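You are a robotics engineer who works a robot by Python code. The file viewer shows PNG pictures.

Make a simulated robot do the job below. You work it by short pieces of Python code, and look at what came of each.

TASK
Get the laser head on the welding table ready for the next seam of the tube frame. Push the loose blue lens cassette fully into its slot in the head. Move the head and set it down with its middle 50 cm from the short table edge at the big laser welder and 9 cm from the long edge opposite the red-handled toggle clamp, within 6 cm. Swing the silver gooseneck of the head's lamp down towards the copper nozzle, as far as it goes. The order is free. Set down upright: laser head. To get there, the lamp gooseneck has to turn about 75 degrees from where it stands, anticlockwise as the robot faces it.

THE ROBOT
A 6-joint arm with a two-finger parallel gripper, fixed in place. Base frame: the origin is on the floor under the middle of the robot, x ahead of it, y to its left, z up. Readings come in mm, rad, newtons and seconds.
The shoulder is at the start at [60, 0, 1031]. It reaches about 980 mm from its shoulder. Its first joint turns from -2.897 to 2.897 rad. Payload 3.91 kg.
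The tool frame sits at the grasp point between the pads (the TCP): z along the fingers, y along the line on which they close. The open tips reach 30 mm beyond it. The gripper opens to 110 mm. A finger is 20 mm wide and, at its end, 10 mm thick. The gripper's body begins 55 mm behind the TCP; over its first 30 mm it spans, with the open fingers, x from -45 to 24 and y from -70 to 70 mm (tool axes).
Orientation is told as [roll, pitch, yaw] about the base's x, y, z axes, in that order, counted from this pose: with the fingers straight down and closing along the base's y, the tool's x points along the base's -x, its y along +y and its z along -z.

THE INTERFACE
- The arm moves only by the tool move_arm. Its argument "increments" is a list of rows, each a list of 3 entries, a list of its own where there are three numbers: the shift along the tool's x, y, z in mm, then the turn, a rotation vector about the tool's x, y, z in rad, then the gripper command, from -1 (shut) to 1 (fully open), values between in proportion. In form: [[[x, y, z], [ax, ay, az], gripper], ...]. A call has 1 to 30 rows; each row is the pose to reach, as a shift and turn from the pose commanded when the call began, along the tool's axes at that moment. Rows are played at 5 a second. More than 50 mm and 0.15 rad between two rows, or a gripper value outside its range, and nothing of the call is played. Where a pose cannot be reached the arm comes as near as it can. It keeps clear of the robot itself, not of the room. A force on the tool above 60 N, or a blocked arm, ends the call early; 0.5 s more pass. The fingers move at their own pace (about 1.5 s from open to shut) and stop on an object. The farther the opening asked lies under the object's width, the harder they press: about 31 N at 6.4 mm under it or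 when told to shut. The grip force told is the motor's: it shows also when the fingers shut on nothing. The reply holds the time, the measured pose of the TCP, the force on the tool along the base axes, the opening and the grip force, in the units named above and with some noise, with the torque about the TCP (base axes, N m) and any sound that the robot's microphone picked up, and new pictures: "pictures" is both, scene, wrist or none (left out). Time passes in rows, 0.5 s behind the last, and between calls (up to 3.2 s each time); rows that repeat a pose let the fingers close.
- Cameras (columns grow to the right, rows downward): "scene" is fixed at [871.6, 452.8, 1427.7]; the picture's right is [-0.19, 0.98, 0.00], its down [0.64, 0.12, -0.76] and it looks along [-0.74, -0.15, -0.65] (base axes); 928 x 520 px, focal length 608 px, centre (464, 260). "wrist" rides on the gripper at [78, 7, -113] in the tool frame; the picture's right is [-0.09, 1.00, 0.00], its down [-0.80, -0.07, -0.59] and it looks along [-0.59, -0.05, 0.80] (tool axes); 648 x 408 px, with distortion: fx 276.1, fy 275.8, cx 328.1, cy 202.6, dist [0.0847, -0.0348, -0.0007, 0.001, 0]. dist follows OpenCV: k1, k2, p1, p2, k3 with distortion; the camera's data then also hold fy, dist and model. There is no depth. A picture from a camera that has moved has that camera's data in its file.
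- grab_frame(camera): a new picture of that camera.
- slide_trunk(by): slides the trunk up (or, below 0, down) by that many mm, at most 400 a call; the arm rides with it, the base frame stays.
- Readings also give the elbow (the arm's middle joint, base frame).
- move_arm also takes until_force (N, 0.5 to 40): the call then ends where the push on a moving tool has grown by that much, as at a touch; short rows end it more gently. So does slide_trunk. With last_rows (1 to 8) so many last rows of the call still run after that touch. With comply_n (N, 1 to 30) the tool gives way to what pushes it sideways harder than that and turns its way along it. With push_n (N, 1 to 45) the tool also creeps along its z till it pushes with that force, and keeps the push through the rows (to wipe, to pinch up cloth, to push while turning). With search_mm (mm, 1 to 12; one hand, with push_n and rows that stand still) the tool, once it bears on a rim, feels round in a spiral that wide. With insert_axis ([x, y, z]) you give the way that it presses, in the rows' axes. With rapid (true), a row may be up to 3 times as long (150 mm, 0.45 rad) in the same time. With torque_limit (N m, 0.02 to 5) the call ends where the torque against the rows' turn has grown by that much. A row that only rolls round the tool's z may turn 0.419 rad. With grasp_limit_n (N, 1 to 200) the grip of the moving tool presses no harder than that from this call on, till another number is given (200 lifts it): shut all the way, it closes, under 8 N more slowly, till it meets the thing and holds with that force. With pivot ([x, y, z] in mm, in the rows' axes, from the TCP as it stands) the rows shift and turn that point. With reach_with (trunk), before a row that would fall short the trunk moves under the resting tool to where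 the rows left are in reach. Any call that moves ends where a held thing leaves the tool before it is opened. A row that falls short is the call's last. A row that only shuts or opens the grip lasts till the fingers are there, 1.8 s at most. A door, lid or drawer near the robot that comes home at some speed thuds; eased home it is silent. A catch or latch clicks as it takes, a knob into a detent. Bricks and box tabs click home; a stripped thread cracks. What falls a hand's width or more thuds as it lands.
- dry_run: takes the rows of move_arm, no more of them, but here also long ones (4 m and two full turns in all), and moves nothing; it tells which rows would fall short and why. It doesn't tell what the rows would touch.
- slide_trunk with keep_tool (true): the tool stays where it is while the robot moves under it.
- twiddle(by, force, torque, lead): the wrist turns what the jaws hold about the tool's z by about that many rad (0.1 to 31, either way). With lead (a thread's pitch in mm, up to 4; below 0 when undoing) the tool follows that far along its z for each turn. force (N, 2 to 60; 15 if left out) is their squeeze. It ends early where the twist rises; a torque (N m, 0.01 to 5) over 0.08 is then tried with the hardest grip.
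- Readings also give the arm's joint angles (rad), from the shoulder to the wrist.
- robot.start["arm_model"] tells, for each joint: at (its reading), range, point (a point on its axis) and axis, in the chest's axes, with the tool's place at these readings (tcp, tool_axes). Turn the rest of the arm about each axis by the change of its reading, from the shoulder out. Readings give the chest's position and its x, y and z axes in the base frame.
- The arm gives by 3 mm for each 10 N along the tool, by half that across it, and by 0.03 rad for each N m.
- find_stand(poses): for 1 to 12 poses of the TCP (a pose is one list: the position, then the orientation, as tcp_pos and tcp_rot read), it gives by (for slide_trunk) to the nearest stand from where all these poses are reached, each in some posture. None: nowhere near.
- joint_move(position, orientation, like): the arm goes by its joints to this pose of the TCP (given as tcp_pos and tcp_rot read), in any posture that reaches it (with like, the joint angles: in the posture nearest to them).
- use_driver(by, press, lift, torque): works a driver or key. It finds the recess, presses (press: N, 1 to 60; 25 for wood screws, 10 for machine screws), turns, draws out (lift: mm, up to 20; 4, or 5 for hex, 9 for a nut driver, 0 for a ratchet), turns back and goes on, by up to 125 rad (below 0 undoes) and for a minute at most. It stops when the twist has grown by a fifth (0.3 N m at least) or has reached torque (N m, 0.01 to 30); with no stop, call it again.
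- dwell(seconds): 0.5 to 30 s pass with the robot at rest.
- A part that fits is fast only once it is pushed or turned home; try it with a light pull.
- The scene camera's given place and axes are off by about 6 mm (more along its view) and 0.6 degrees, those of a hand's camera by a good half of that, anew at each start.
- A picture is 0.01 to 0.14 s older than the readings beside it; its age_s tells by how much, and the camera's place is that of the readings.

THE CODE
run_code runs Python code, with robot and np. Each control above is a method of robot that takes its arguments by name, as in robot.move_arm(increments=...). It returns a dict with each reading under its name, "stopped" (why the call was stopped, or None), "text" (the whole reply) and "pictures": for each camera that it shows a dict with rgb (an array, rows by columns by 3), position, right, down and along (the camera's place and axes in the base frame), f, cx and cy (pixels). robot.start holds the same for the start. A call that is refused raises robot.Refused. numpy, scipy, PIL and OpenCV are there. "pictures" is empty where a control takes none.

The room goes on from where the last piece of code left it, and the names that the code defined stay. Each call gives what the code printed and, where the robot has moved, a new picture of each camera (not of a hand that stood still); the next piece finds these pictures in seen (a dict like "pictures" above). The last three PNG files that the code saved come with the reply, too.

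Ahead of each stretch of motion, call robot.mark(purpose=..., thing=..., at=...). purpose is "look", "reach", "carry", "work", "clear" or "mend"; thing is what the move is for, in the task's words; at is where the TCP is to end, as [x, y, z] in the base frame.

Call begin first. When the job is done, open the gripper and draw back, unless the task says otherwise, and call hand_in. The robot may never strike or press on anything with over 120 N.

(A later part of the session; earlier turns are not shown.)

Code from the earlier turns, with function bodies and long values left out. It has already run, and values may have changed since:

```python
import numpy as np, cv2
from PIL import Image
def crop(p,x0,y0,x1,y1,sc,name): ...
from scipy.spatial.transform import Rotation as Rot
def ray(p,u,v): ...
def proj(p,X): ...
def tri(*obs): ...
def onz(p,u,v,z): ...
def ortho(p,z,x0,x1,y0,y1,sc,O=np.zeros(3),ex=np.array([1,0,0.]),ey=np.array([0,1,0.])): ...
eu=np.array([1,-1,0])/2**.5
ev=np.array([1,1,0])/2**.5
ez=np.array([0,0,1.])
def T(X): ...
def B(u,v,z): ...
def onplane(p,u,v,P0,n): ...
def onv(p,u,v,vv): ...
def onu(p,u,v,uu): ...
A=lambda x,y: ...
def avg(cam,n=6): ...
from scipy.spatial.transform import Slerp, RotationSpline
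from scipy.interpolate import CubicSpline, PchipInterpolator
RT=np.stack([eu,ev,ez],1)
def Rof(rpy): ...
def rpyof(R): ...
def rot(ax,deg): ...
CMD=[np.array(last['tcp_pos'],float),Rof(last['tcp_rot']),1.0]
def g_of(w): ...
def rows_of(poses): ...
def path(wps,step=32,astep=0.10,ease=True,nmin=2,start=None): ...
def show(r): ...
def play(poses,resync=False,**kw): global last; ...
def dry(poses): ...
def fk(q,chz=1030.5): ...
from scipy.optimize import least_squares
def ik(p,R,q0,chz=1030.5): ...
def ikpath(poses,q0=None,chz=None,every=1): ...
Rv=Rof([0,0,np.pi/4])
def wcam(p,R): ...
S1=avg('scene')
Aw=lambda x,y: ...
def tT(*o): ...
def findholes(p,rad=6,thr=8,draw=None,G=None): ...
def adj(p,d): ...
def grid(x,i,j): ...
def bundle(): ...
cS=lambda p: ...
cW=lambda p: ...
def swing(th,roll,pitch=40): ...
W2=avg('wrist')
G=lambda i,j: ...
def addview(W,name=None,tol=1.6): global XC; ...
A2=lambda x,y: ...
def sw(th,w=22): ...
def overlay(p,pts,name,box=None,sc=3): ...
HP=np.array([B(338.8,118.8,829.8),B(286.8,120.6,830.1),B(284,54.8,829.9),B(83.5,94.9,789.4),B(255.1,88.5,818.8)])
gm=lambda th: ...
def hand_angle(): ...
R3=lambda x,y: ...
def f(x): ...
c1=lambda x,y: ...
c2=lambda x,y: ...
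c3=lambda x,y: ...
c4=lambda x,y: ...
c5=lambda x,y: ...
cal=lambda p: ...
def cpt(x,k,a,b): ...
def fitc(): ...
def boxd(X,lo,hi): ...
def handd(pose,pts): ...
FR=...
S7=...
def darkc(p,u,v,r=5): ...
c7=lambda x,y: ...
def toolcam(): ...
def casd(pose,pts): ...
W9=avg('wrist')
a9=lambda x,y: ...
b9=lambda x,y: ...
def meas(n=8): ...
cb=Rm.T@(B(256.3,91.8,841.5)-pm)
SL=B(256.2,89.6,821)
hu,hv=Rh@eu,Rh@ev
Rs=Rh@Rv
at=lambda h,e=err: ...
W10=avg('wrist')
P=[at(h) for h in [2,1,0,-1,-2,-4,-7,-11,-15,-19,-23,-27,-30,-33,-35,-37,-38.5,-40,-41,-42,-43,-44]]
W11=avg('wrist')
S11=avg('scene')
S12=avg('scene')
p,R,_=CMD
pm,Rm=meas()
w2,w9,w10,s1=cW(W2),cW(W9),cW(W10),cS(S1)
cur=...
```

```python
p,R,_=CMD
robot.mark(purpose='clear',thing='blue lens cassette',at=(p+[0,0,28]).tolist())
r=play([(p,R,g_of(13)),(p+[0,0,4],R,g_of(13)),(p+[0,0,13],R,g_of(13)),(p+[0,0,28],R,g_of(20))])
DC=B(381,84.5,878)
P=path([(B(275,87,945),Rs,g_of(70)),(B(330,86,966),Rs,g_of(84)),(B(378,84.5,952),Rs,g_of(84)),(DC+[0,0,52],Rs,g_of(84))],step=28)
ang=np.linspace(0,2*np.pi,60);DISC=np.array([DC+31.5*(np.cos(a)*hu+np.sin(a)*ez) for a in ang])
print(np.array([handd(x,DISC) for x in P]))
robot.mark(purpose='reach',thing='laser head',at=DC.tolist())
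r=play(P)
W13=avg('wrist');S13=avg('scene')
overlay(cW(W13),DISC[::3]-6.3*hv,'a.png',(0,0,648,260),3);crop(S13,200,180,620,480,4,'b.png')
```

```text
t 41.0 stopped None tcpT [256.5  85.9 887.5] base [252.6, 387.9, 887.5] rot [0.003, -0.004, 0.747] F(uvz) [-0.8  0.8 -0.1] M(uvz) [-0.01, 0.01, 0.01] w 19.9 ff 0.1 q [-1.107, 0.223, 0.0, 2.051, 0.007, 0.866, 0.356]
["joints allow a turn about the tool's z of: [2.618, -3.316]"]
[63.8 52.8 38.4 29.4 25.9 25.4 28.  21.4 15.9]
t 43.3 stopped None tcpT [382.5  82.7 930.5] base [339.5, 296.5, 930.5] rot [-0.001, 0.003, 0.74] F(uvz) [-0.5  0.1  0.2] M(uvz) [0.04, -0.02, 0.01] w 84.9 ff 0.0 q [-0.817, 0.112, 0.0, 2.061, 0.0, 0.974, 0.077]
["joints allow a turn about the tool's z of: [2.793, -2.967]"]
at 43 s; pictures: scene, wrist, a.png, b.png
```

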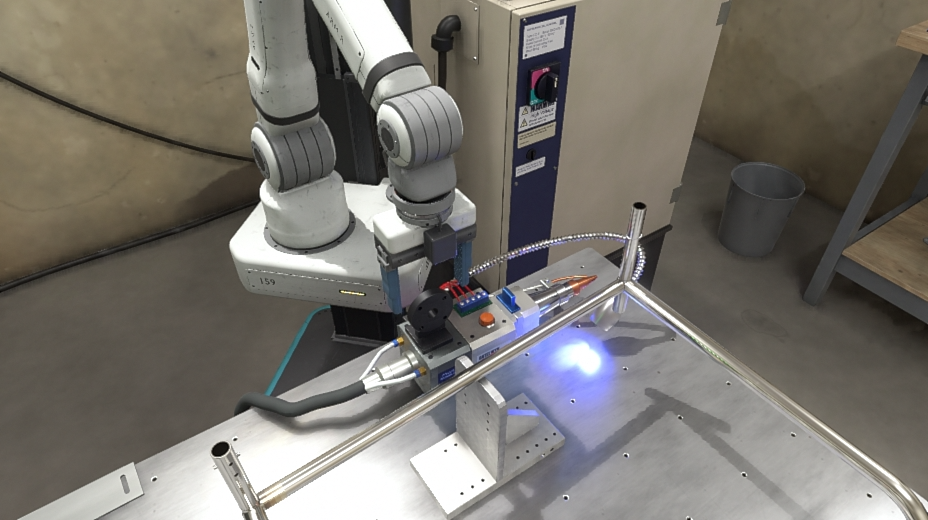

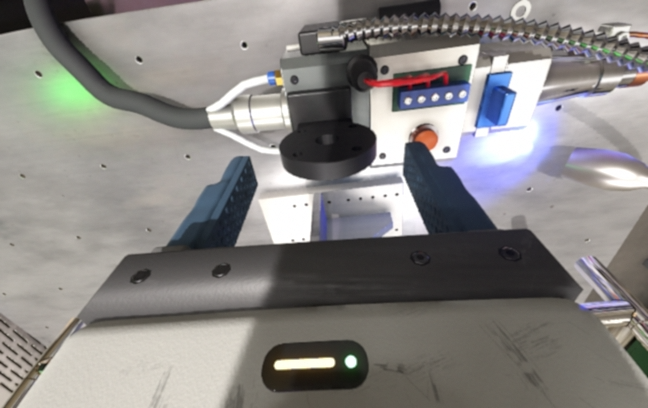

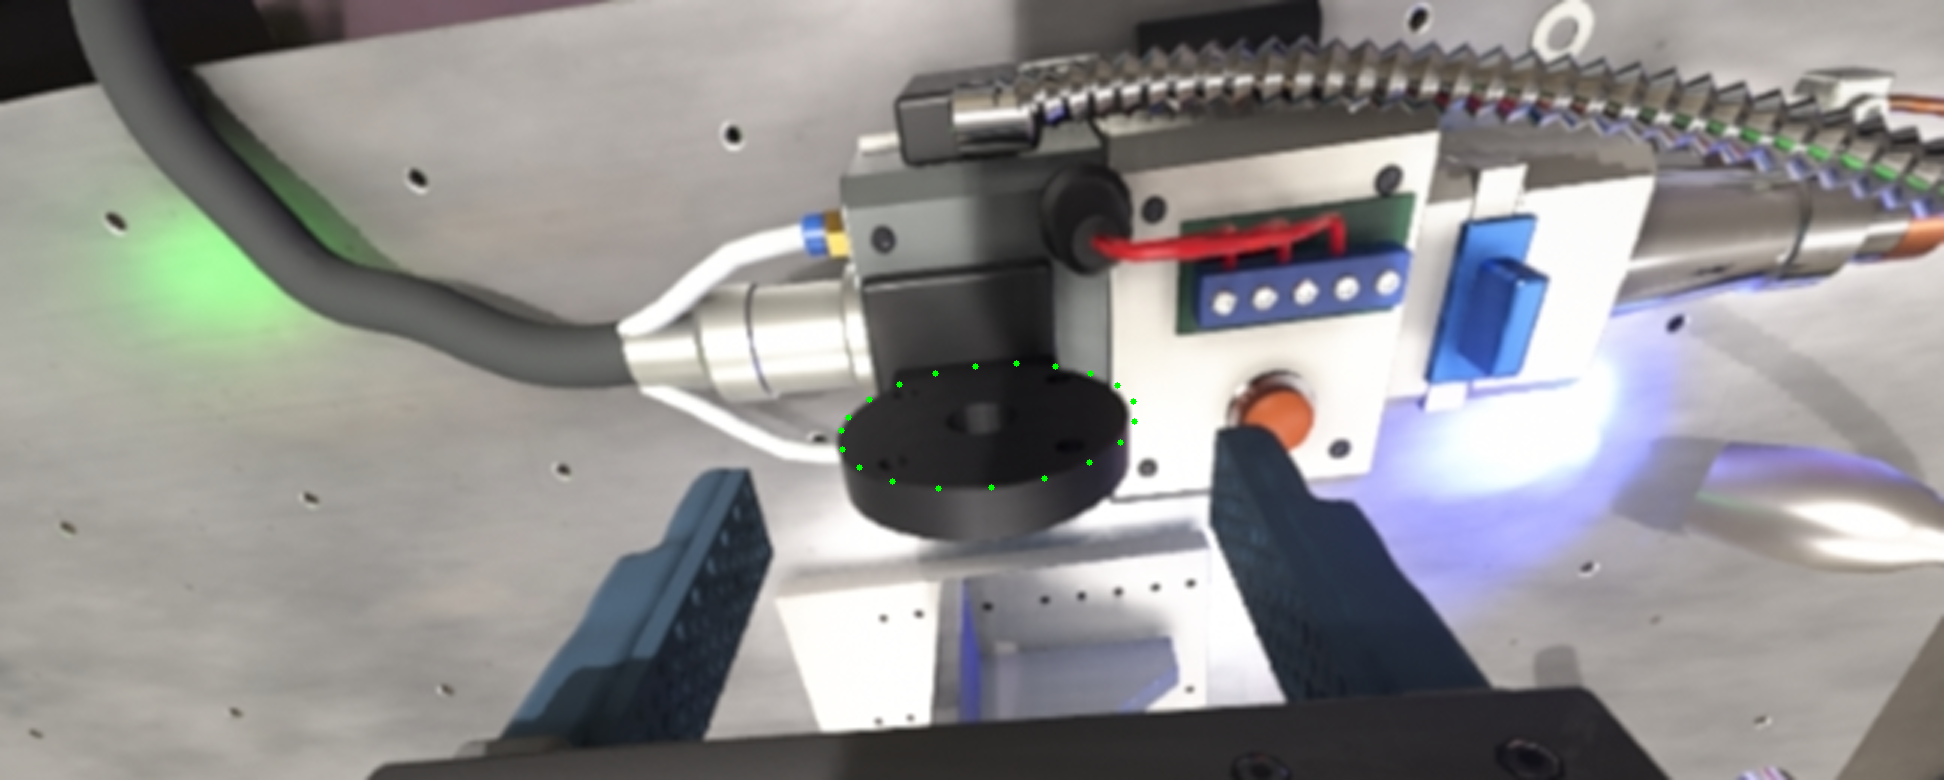

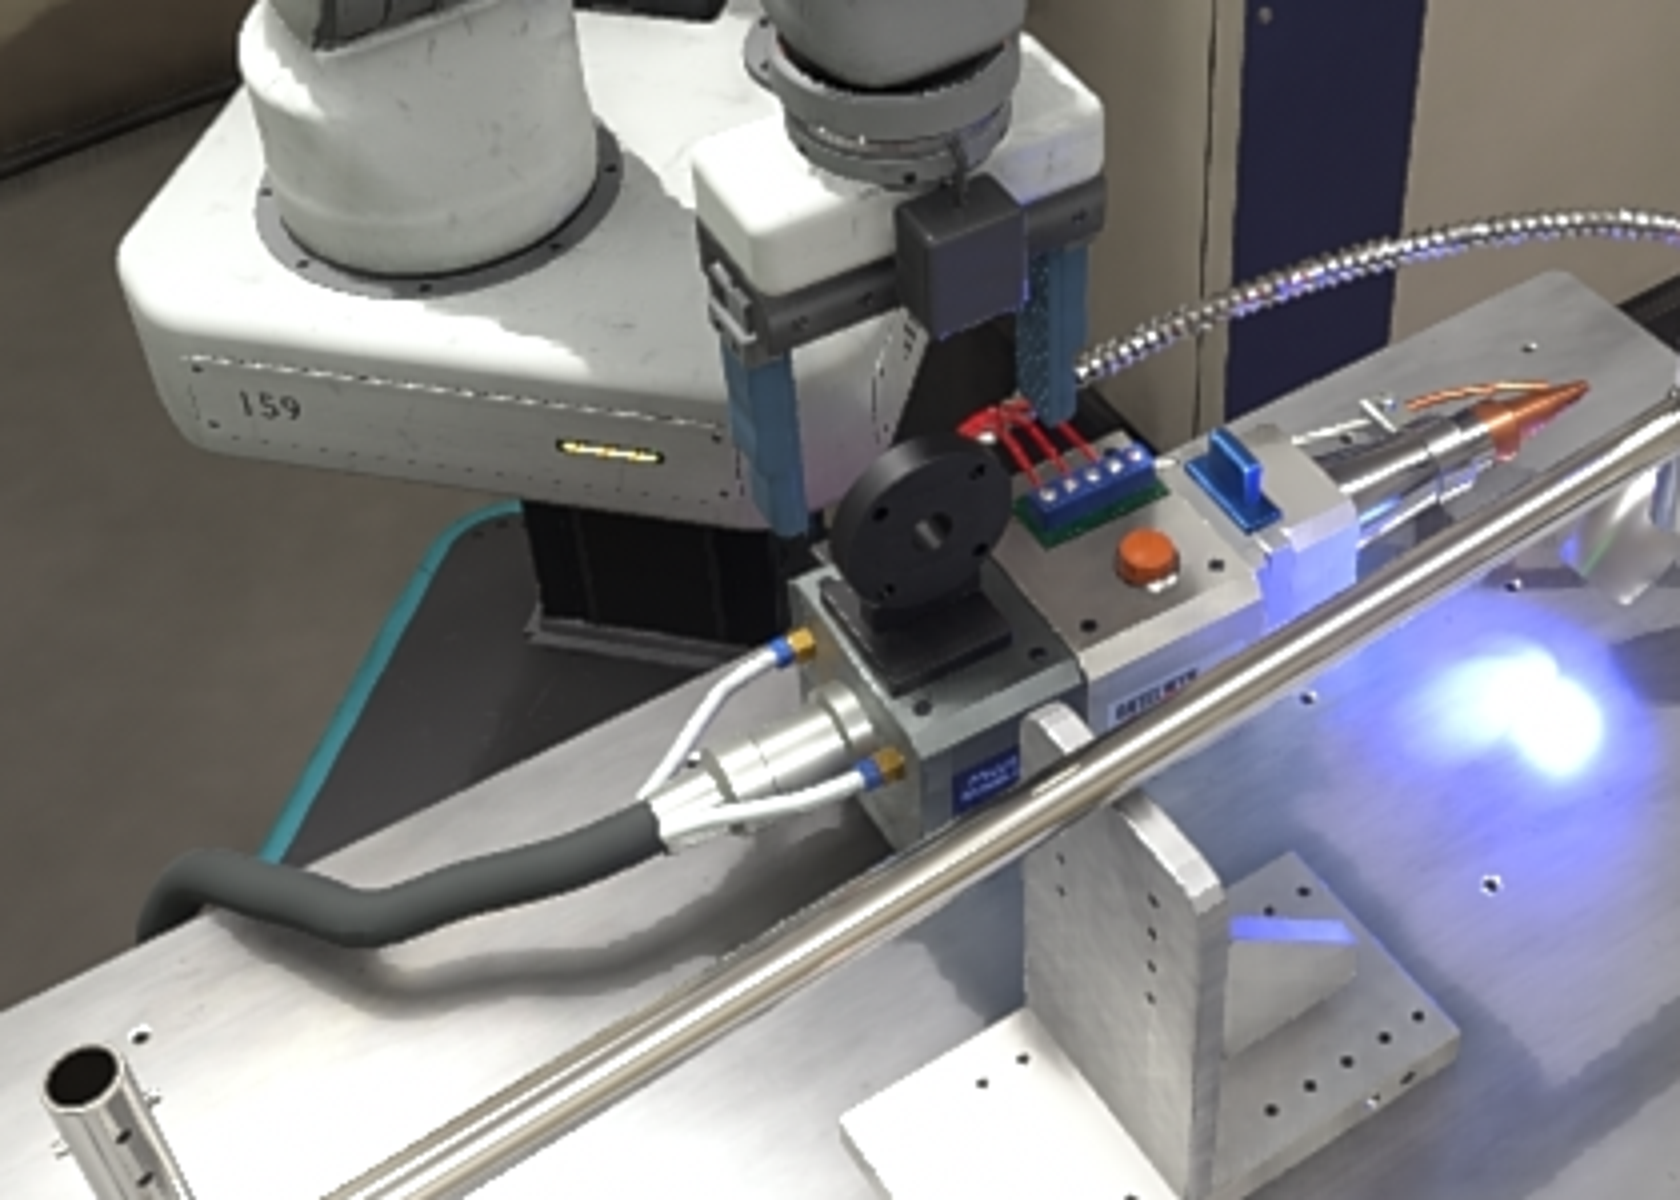

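```python
DC=B(381.3,84.8,878)
P=path([(DC,Rs,g_of(74))],step=16)+[(DC,Rs,g_of(68)),(DC,Rs,-1),(DC,Rs,-1)]
r=play(P)
W14=avg('wrist',3)
if 56<r['width']<66 and not r['stopped']:
    robot.mark(purpose='carry',thing='laser head',at=(DC+195*eu).tolist())
    r=play([(DC+[0,0,h],Rs,-1) for h in (2,5,9,13,17,20,22)])
    W15=avg('wrist',3);S15=avg('scene',3)
    overlay(cS(S15),HP+[0,0,1.5+r['tcp_pos'][2]-878],'a.png',(200,180,700,480),3)
    Image.fromarray(np.vstack([W14['rgb'][:250],W15['rgb'][:250]])).resize((1296,1000),Image.BICUBIC).save('b.png')
```

```text
t 45.6 stopped None tcpT [382.3  83.4 876.7] base [339.8, 297.2, 876.7] rot [-0.001, 0.004, 0.74] F(uvz) [ 2.3 -2.8 -0.4] M(uvz) [-0.01, 0.27, 0.08] w 62.4 ff 30.8 q [-0.817, 0.19, 0.0, 2.129, 0.0, 0.827, 0.077]
['mean force: [0.83, -1.72, -0.02]', "joints allow a turn about the tool's z of: [2.793, -2.967]"]
t 47.5 stopped None tcpT [381.1  83.5 893.8] base [339.0, 298.1, 893.8] rot [0.002, 0.008, 0.739] F(uvz) [ -2.8  -0.6 -16.5] M(uvz) [-0.07, 0.07, -0.07] w 62.0 ff 29.5 q [-0.819, 0.164, 0.0, 2.11, 0.003, 0.876, 0.079]
["joints allow a turn about the tool's z of: [2.793, -2.967]"]
at 48 s; pictures: scene, wrist, a.png, b.png
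```

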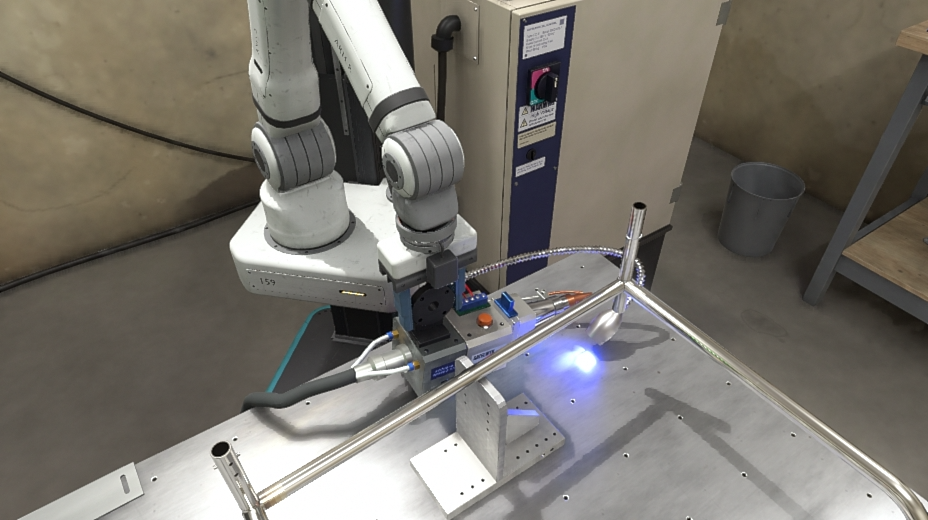

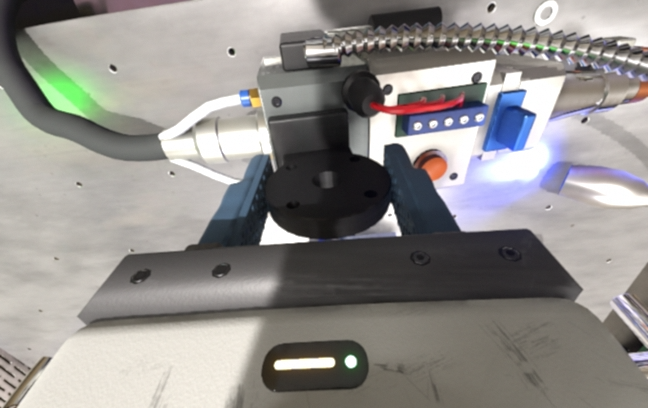

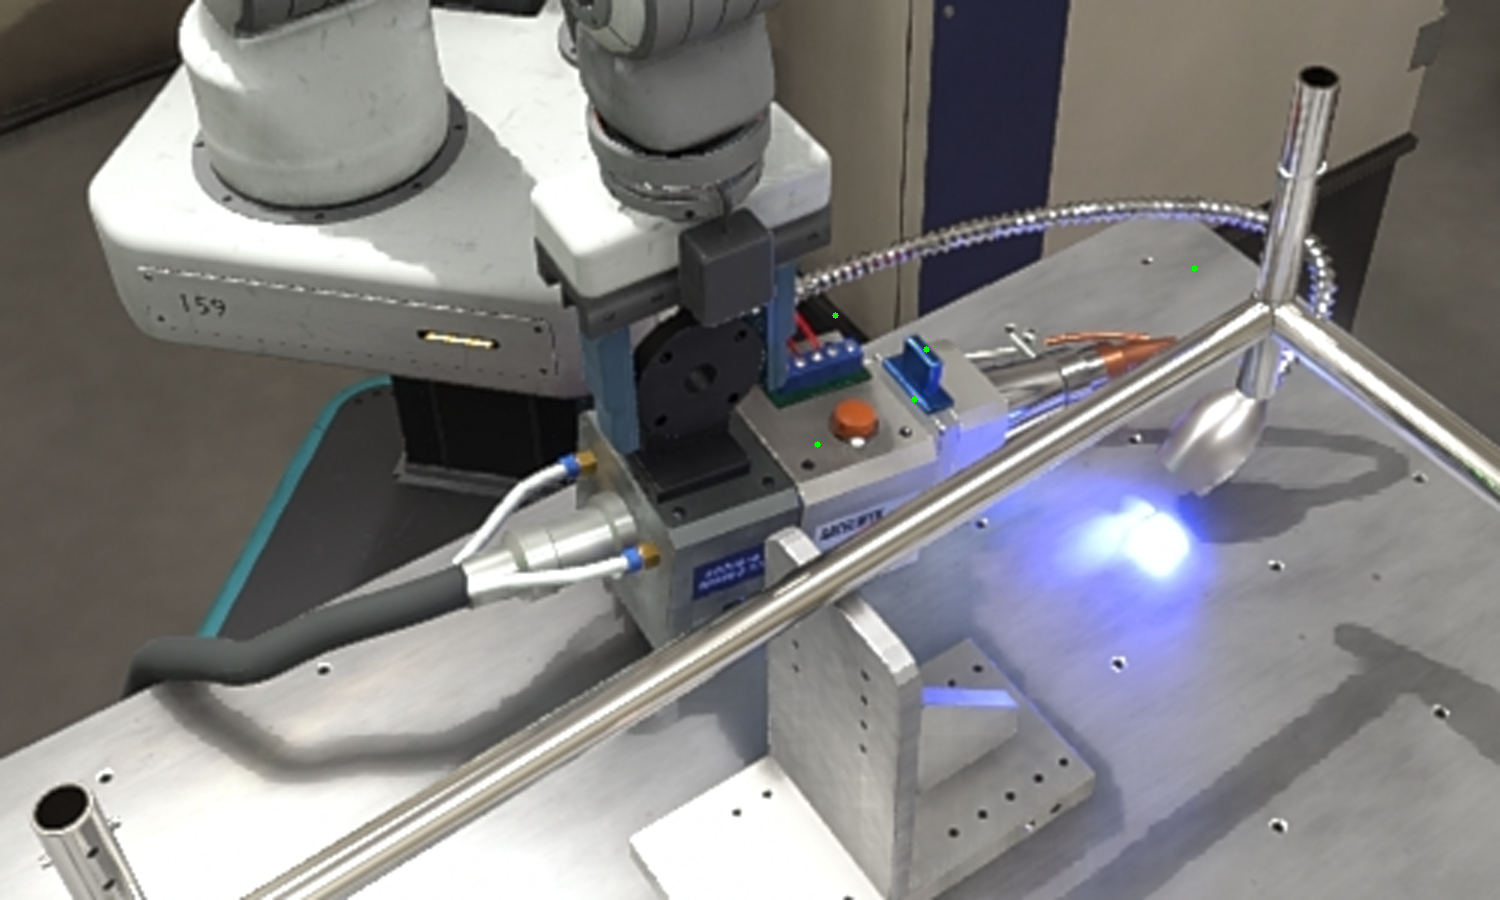

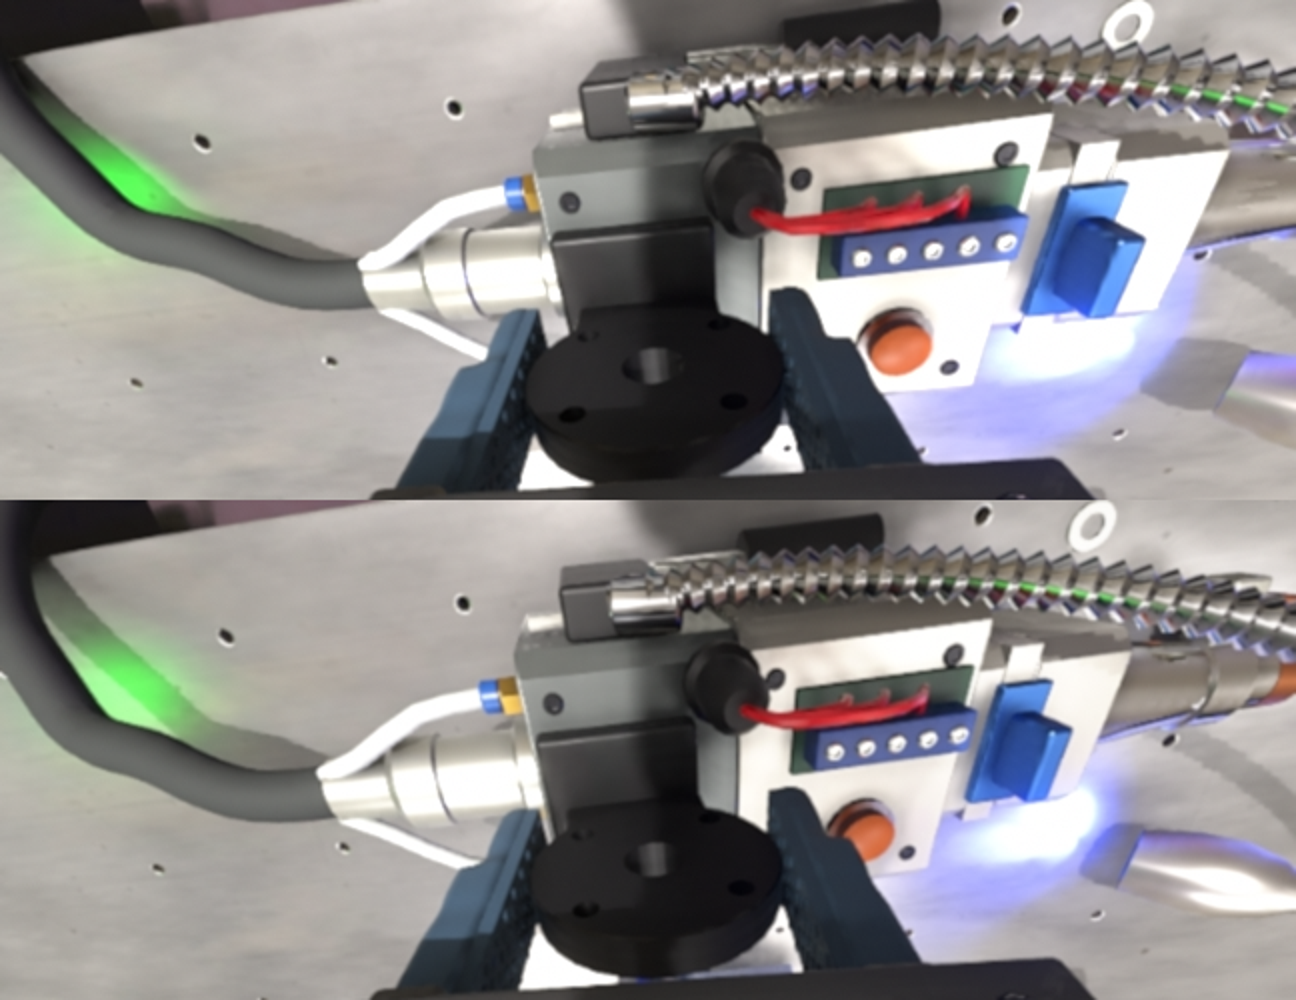

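```python
rr=robot.grab_frame(camera='wrist');print(rr.keys(),rr['text'])
w14,w15,s15=cW(W14),cW(W15),cS(S15)
sc14=[darkc(W14,x/2,y/2,7) for x,y in [(570,202),(800,179),(1007,154),(948,367)]]
HS=np.array([onz(w14,*q,831.5) for q in sc14]);print(T(HS))
s13=cS(S13);HS2=np.array([onz(s13,200+x/4,180+y/4,831.5) for x,y in [(922,707),(1039,654),(1089,625),(1216,565)]]+[onz(s13,200+1586/4,180+386/4,790.5)]);print(T(HS2))
def headfit(obs,x0=np.zeros(6)):
    tf=lambda x,X:DC+(X-DC)@Rot.from_rotvec(RT@x[3:]).as_matrix().T+RT@x[:3]
    o=least_squares(lambda x:np.concatenate([(proj(p,tf(x,X))-np.array(uv)).ravel() for p,X,uv in obs]),x0)
    print('shift',o.x[:3],'rot deg',np.degrees(o.x[3:]),'res',np.abs(o.fun).max());return lambda X:tf(o.x,np.array(X))
W16=avg('wrist',3);S16=avg('scene',3)
for W in (W15,W16):
    tf=headfit([(cW(W),HS,[darkc(W,x/2,(y-500)/2,5) for x,y in [(553,703),(775,679),(953,653),(907,853)]]),(s15,HS2,[(200+x/3,180+y/3) for x,y in [(679,513),(769,481),(808,464),(906,432),(1176,343)]])])
    print(T(tf([B(276,88,750.5),B(409,83,750.5),B(156,177,791),B(142,177,779)])))
```

```text
dict_keys(['stopped', 'text', 'taken', 'pictures']) taken
[[401.2  51.4 831.5]
 [337.9  54.1 831.5]
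 [286.7  57.9 831.5]
 [288.  121.6 831.5]]
[[403.5 117.5 831.5]
 [359.7 119.9 831.5]
 [338.8 118.6 831.5]
 [287.1 120.3 831.5]
 [ 82.5  93.6 790.5]]
shift [-0.7  0.2 12.8] rot deg [ 0.9 -7.4 -1.1] res 1.1229224113326381
[[292.6  92.3 750.9]
 [424.4  84.6 767.8]
 [170.1 183.1 777.3]
 [157.7 183.6 763.6]]
shift [-0.7  0.1 12.7] rot deg [ 1.  -7.3 -1.1] res 1.1732667552437874
[[292.6  92.3 750.9]
 [424.4  84.6 767.8]
 [170.  183.1 777.3]
 [157.7 183.6 763.7]]
at 48 s; pictures: none, as the robot has not moved
```

```python
p,R,_=CMD;pv=p+[0,0,-4]
def rolled(a,dz=0): Q=rot(hv,a);return (pv+Q@(p-pv)+[0,0,dz],Q@R,-1)
robot.mark(purpose='mend',thing='laser head',at=rolled(9,2)[0].tolist())
r=play([rolled(a,a/4.5) for a in (1,2.2,3.6,5,6.4,7.6,8.5,9,9,9)])
W17=avg('wrist',3);S17=avg('scene',3)
overlay(cS(S17),np.r_[HS2,HS]+[0,0,13],'a.png',(200,180,700,480),3)
Image.fromarray(np.vstack([W16['rgb'][:250],W17['rgb'][:250]])).resize((1296,1000),Image.BICUBIC).save('b.png')
```

```text
t 49.6 stopped None tcpT [381.3  83.7 897. ] base [339.3, 298.1, 897.0] rot [0.145, 0.008, 0.742] F(uvz) [  2.   -1.6 -16. ] M(uvz) [-0.09, -0.43, 0.0] w 62.4 ff 30.6 q [-0.745, 0.161, 0.0, 2.11, 0.187, 0.885, -0.115]
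['mean force: [0.61, -2.48, -16.27]', "joints allow a turn about the tool's z of: [3.142, -2.793]"]
at 50 s; pictures: scene, wrist, a.png, b.png
```

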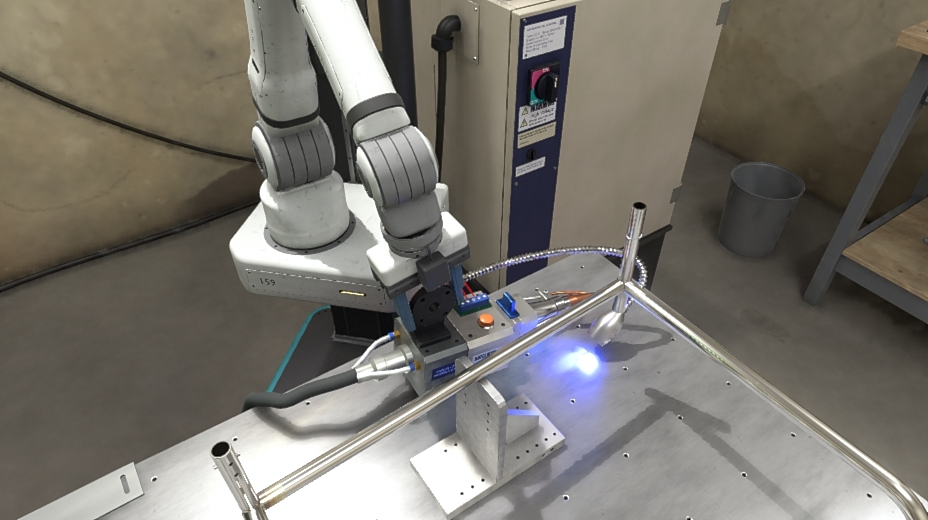

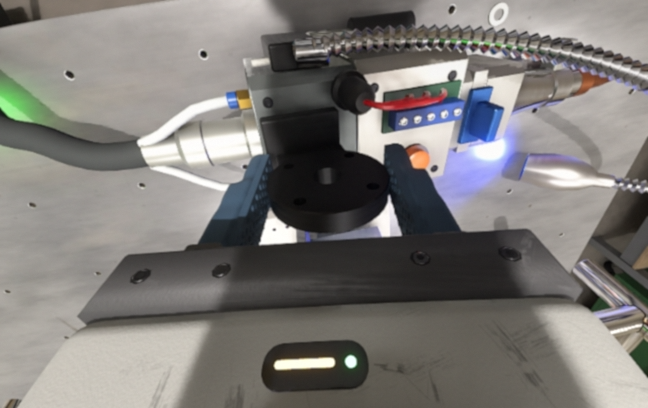

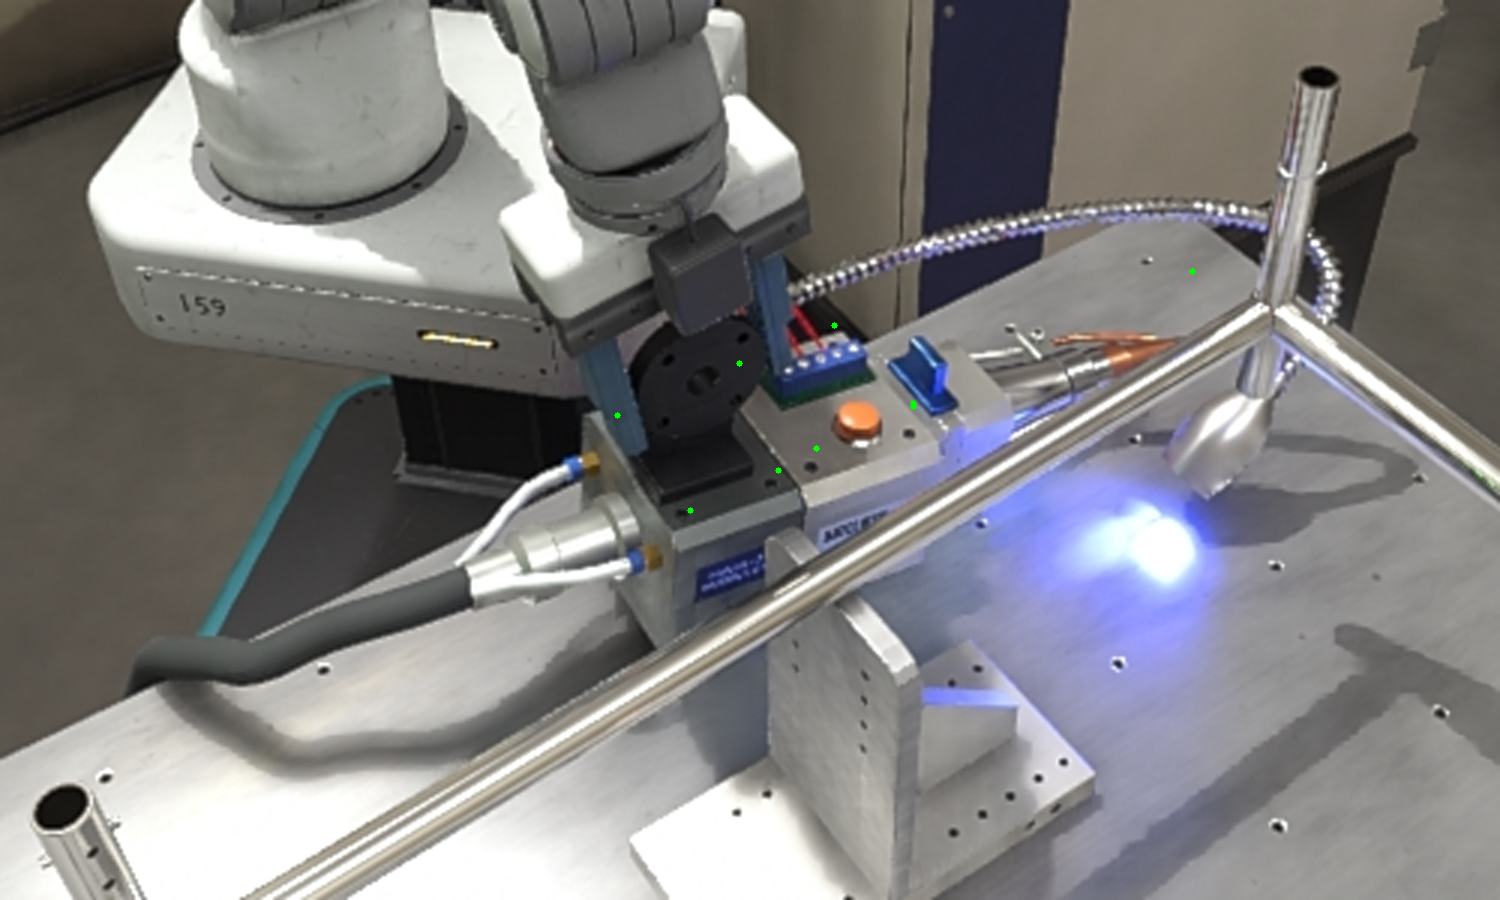

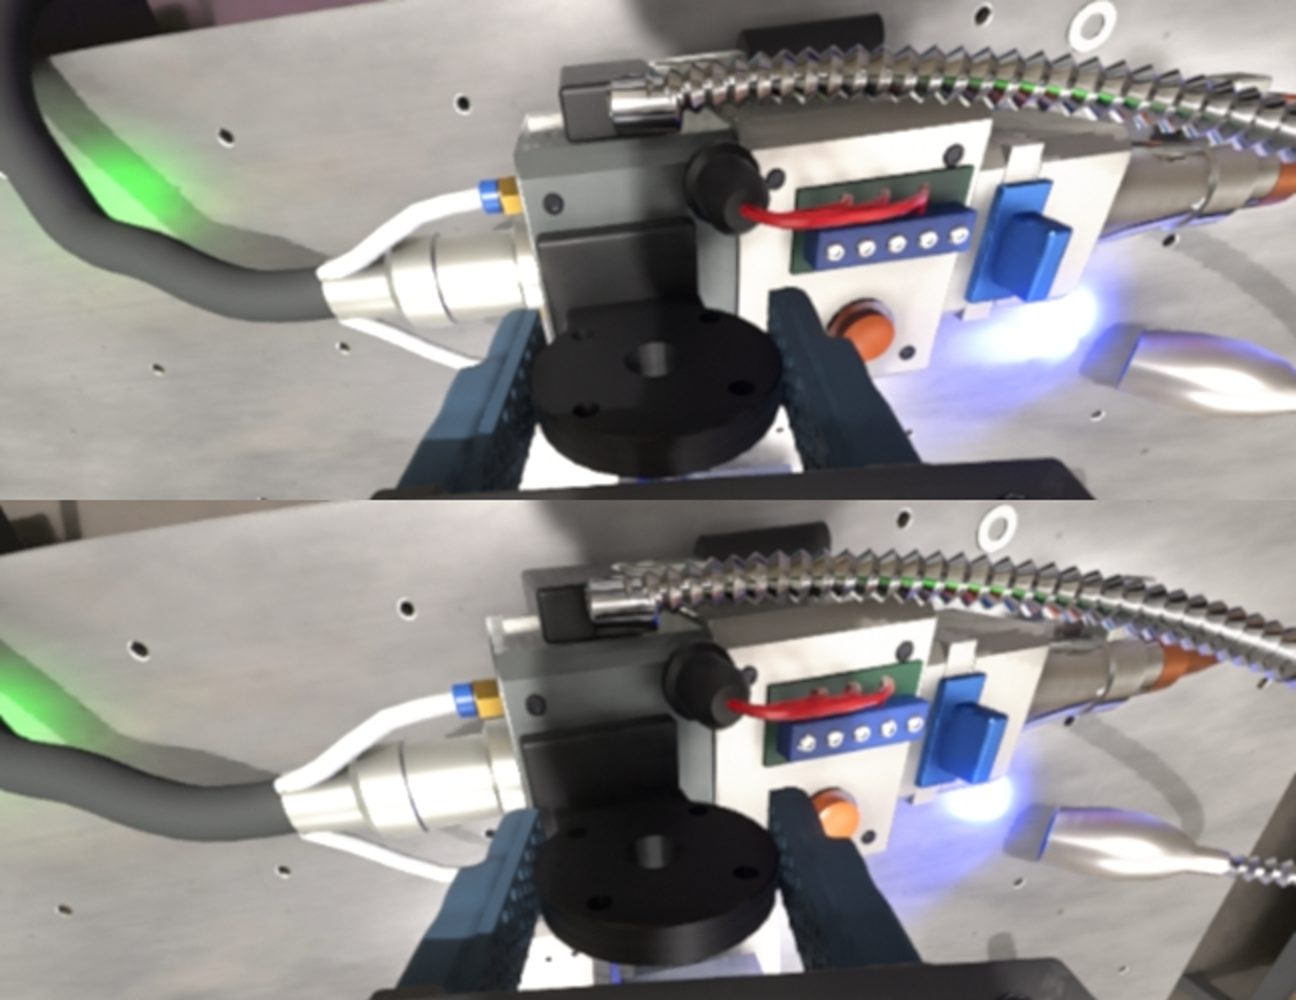

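```python
tf=headfit([(cW(W17),HS,[darkc(W17,x/2,(y-500)/2,4) for x,y in [(536,705),(751,675),(905,650),(868,836)]]),(cS(S17),HS2,[(200+x/3,180+y/3) for x,y in [(682,513),(771,483),(811,467),(909,434),(1184,343)]])])
edge=tf(B(276,88,750.5));dcn=tf(DC);up=tf(DC+ez)-dcn;print(T(edge),T(dcn),np.round(RT.T@up,3).tolist())
pm,Rm=meas();print(T(pm),'disc in tool',Rm.T@(dcn-pm))
rv=np.cross(up,ez);rv=rv/np.linalg.norm(rv)*np.arccos(up[2])
p,R,_=CMD
def low(k):
    Q=Rot.from_rotvec(rv*k).as_matrix();pp=p+(pm-p)*k;RR=Slerp([0,1],Rot.from_matrix([R,Rm]))(k).as_matrix()
    return (edge+Q@(pp-edge),Q@RR,-1)
robot.mark(purpose='mend',thing='laser head',at=low(1)[0].tolist())
r=play([low(k) for k in (.1,.25,.42,.58,.72,.84,.93,1)])
W18=avg('wrist',3);S18=avg('scene',3)
Ql=Rot.from_rotvec(rv).as_matrix();tfl=lambda X,tf=tf:edge+(tf(X)-edge)@Ql.T
overlay(cS(S18),tfl(HS2),'a.png',(200,180,700,480),3);overlay(cW(W18),tfl(HS),'b.png',(0,0,648,250),2)
print('gland top',tT((cW(W13),1092/3,243/3),(cW(W9),474/3,316/3),(cW(W2),*A2(1263,340))))
print('wire',tT((cW(W13),1125/3,253/3),(cW(W9),490/3,328/3),(cW(W2),*A2(1228,293))))
```

```text
shift [-2.   1.1 11. ] rot deg [ 0.9 -6.9 -1.7] res 1.306728319759884
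[290.4  94.2 749.9] [379.3  85.9 889. ] [-0.121, -0.014, 0.993]
[382.4  84.4 897.3] disc in tool [-1.5  1.9  8.6]
t 51.6 stopped None tcpT [397.7  84.1 886.1] base [351.2, 286.8, 886.1] rot [0.269, 0.024, 0.749] F(uvz) [-1.2 -3.9 -0.8] M(uvz) [0.11, 0.18, 0.53] w 62.5 ff 30.6 q [-0.646, 0.206, 0.0, 2.107, 0.335, 0.911, -0.316]
["joints allow a turn about the tool's z of: [3.316, -2.618]"]
gland top (array([354. ,  51.9, 859. ]), [[1.3, 1.0], [0.6, -1.8], [-1.3, 0.5]])
wire (array([347.5,  52.8, 869. ]), [[3.1, 1.6], [-1.1, -0.1], [-1.4, -1.1]])
at 52 s; pictures: scene, wrist, a.png, b.png
```

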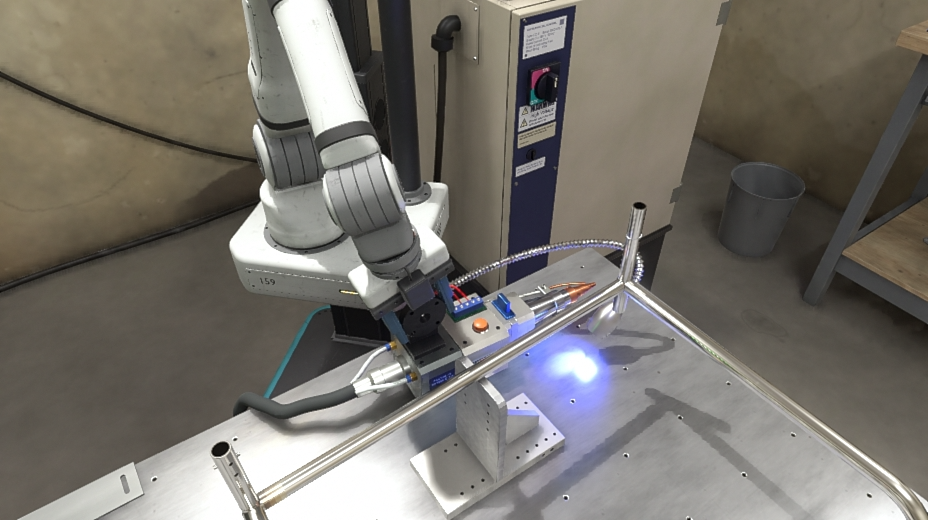

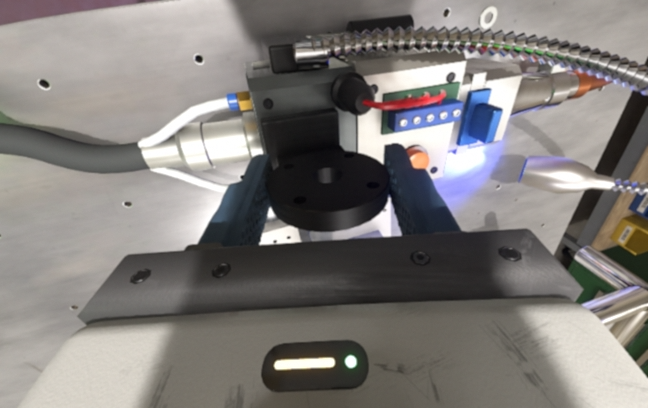

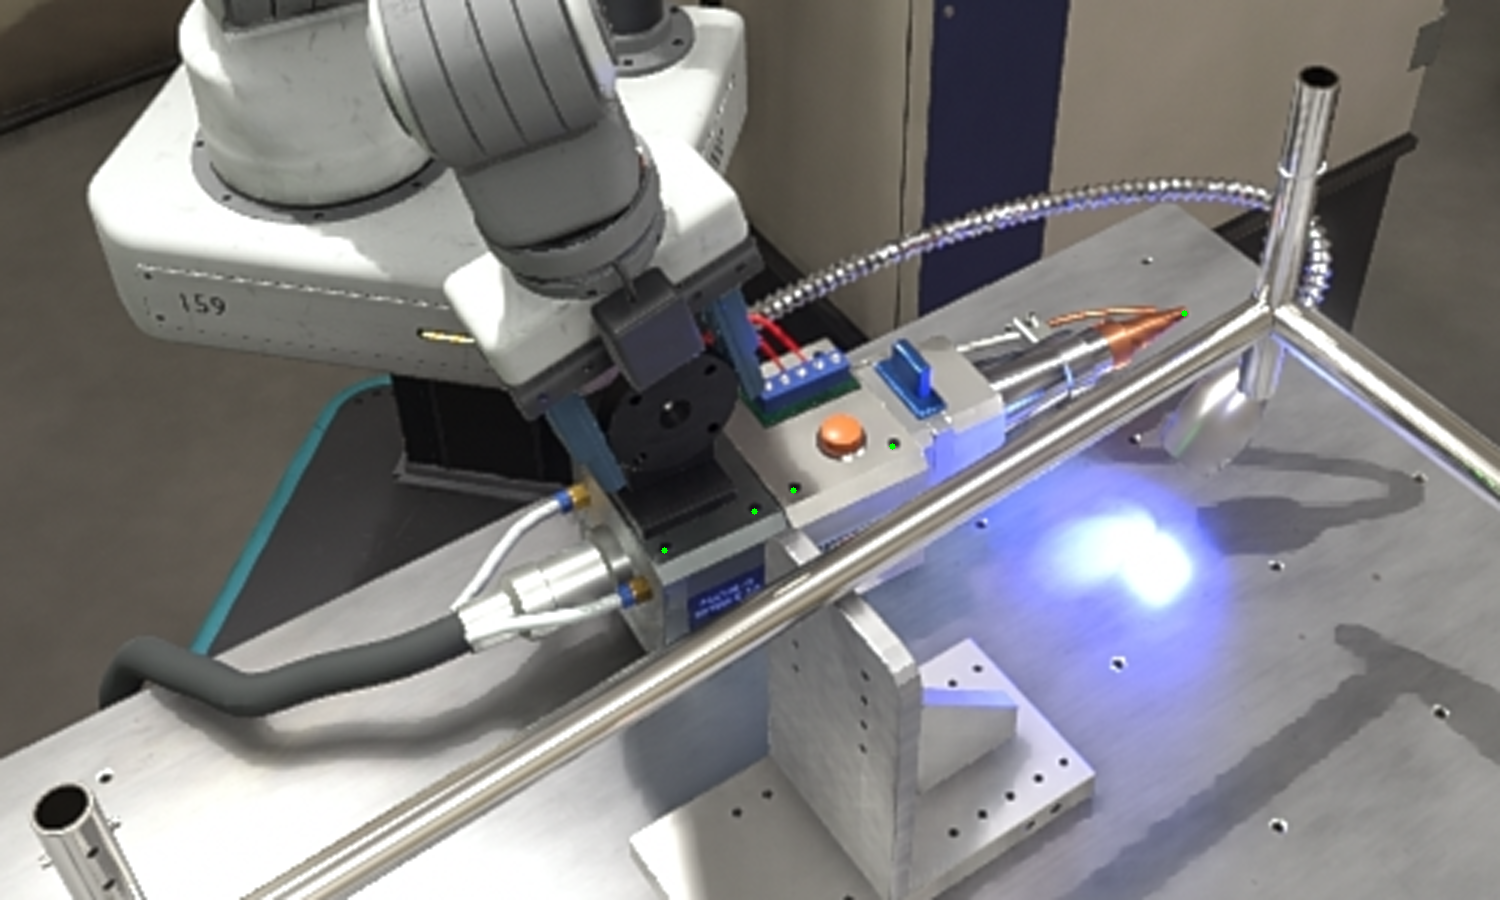

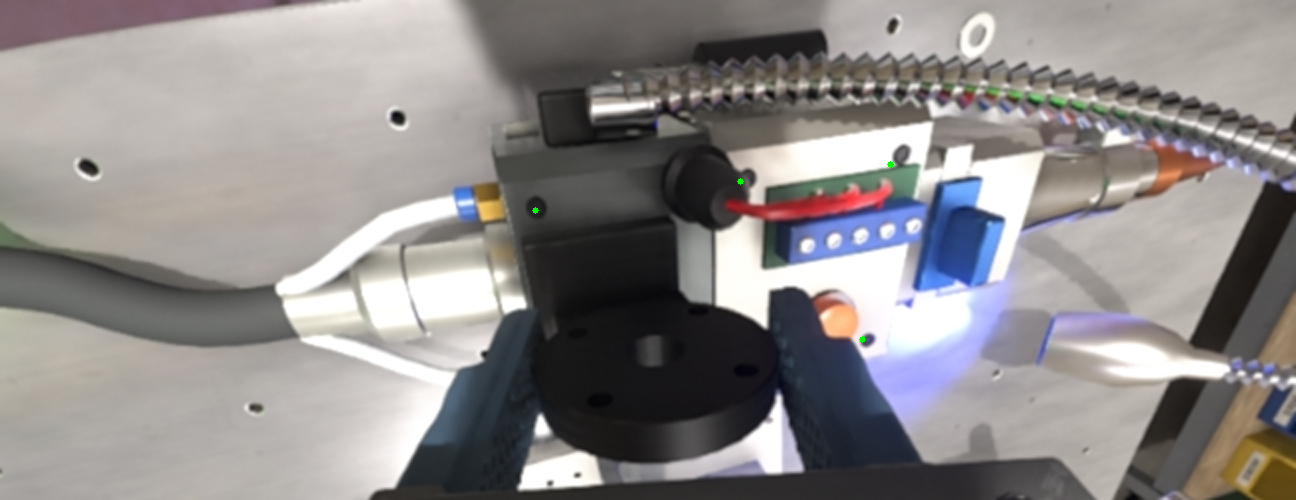

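```python
DC2=tfl(DC);hu2=tfl(DC+hu)-DC2;yaw2=np.degrees(np.arctan2(hu2@ev,hu2@eu));print(T(DC2),yaw2)
Rh2=rot(ez,yaw2);hu2,hv2=Rh2@eu,Rh2@ev
Rq=rot(ez,-90)@Rh2@Rv
p,R,_=CMD
pg2=DC2-22*hu2;pg2[2]=882
P0=[(p,R,g_of(80)),(p,R,g_of(80))]
P=path([(DC2+[0,0,30]+4*hu2,rot(ez,-10)@rot(hv2,8)@Rh2@Rv,g_of(82)),(DC2+[0,0,42],rot(ez,-45)@Rh2@Rv,g_of(82)),(DC2+[0,0,42]-8*hu2,rot(ez,-78)@Rh2@Rv,g_of(58)),(pg2+[0,0,26],Rq,g_of(26))],start=P0[-1],step=16,astep=.125)
DISC2=np.array([DC2+31.5*(np.cos(a)*hu2+np.sin(a)*ez)+b*hv2 for a in ang for b in (-6.3,6.3)])
WIRE=tfl(np.array([B(354,52,859),B(347.5,52.8,869),B(330,54,868),B(315,55,862)]))
print(len(P),np.array([handd(x,DISC2) for x in P]),np.array([handd(x,WIRE) for x in P]),min(handd(x,FR) for x in P))
if min(handd(x,DISC2) for x in P)>5:
    robot.mark(purpose='mend',thing='laser head',at=pg2.tolist())
    r=play(P0+P)
    W19=avg('wrist',3);S19=avg('scene',3)
    overlay(cW(W19),DISC2[::3],'a.png',(160,0,500,260),4);overlay(cS(S19),tfl(HS2),'b.png',(340,200,620,420),5)
```

```text
[395.5  87.8 877.4] -4.162677687949684
16 [ 7.6  8.5  8.6  8.7  9.5 11.  12.8 15.5 16.9 18.3 19.4 19.9 19.9 14.3
  9.3  6.7] [21.4 27.2 34.7 40.4 45.7 50.3 54.2 57.5 52.6 47.1 41.  35.2 30.  21.9
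 13.2 11. ] 87.4087423468572
t 56.4 stopped None tcpT [374.5  89.  908.3] base [338.2, 306.6, 908.3] rot [-0.005, 0.0, -0.864] F(uvz) [-0.3  0.6 -1.2] M(uvz) [0.01, 0.01, -0.01] w 26.2 ff 0.0 q [-0.836, 0.155, 0.0, 2.075, 0.0, 0.916, 1.7]
["joints allow a turn about the tool's z of: [1.222, -4.712]"]
at 56 s; pictures: scene, wrist, a.png, b.png
```

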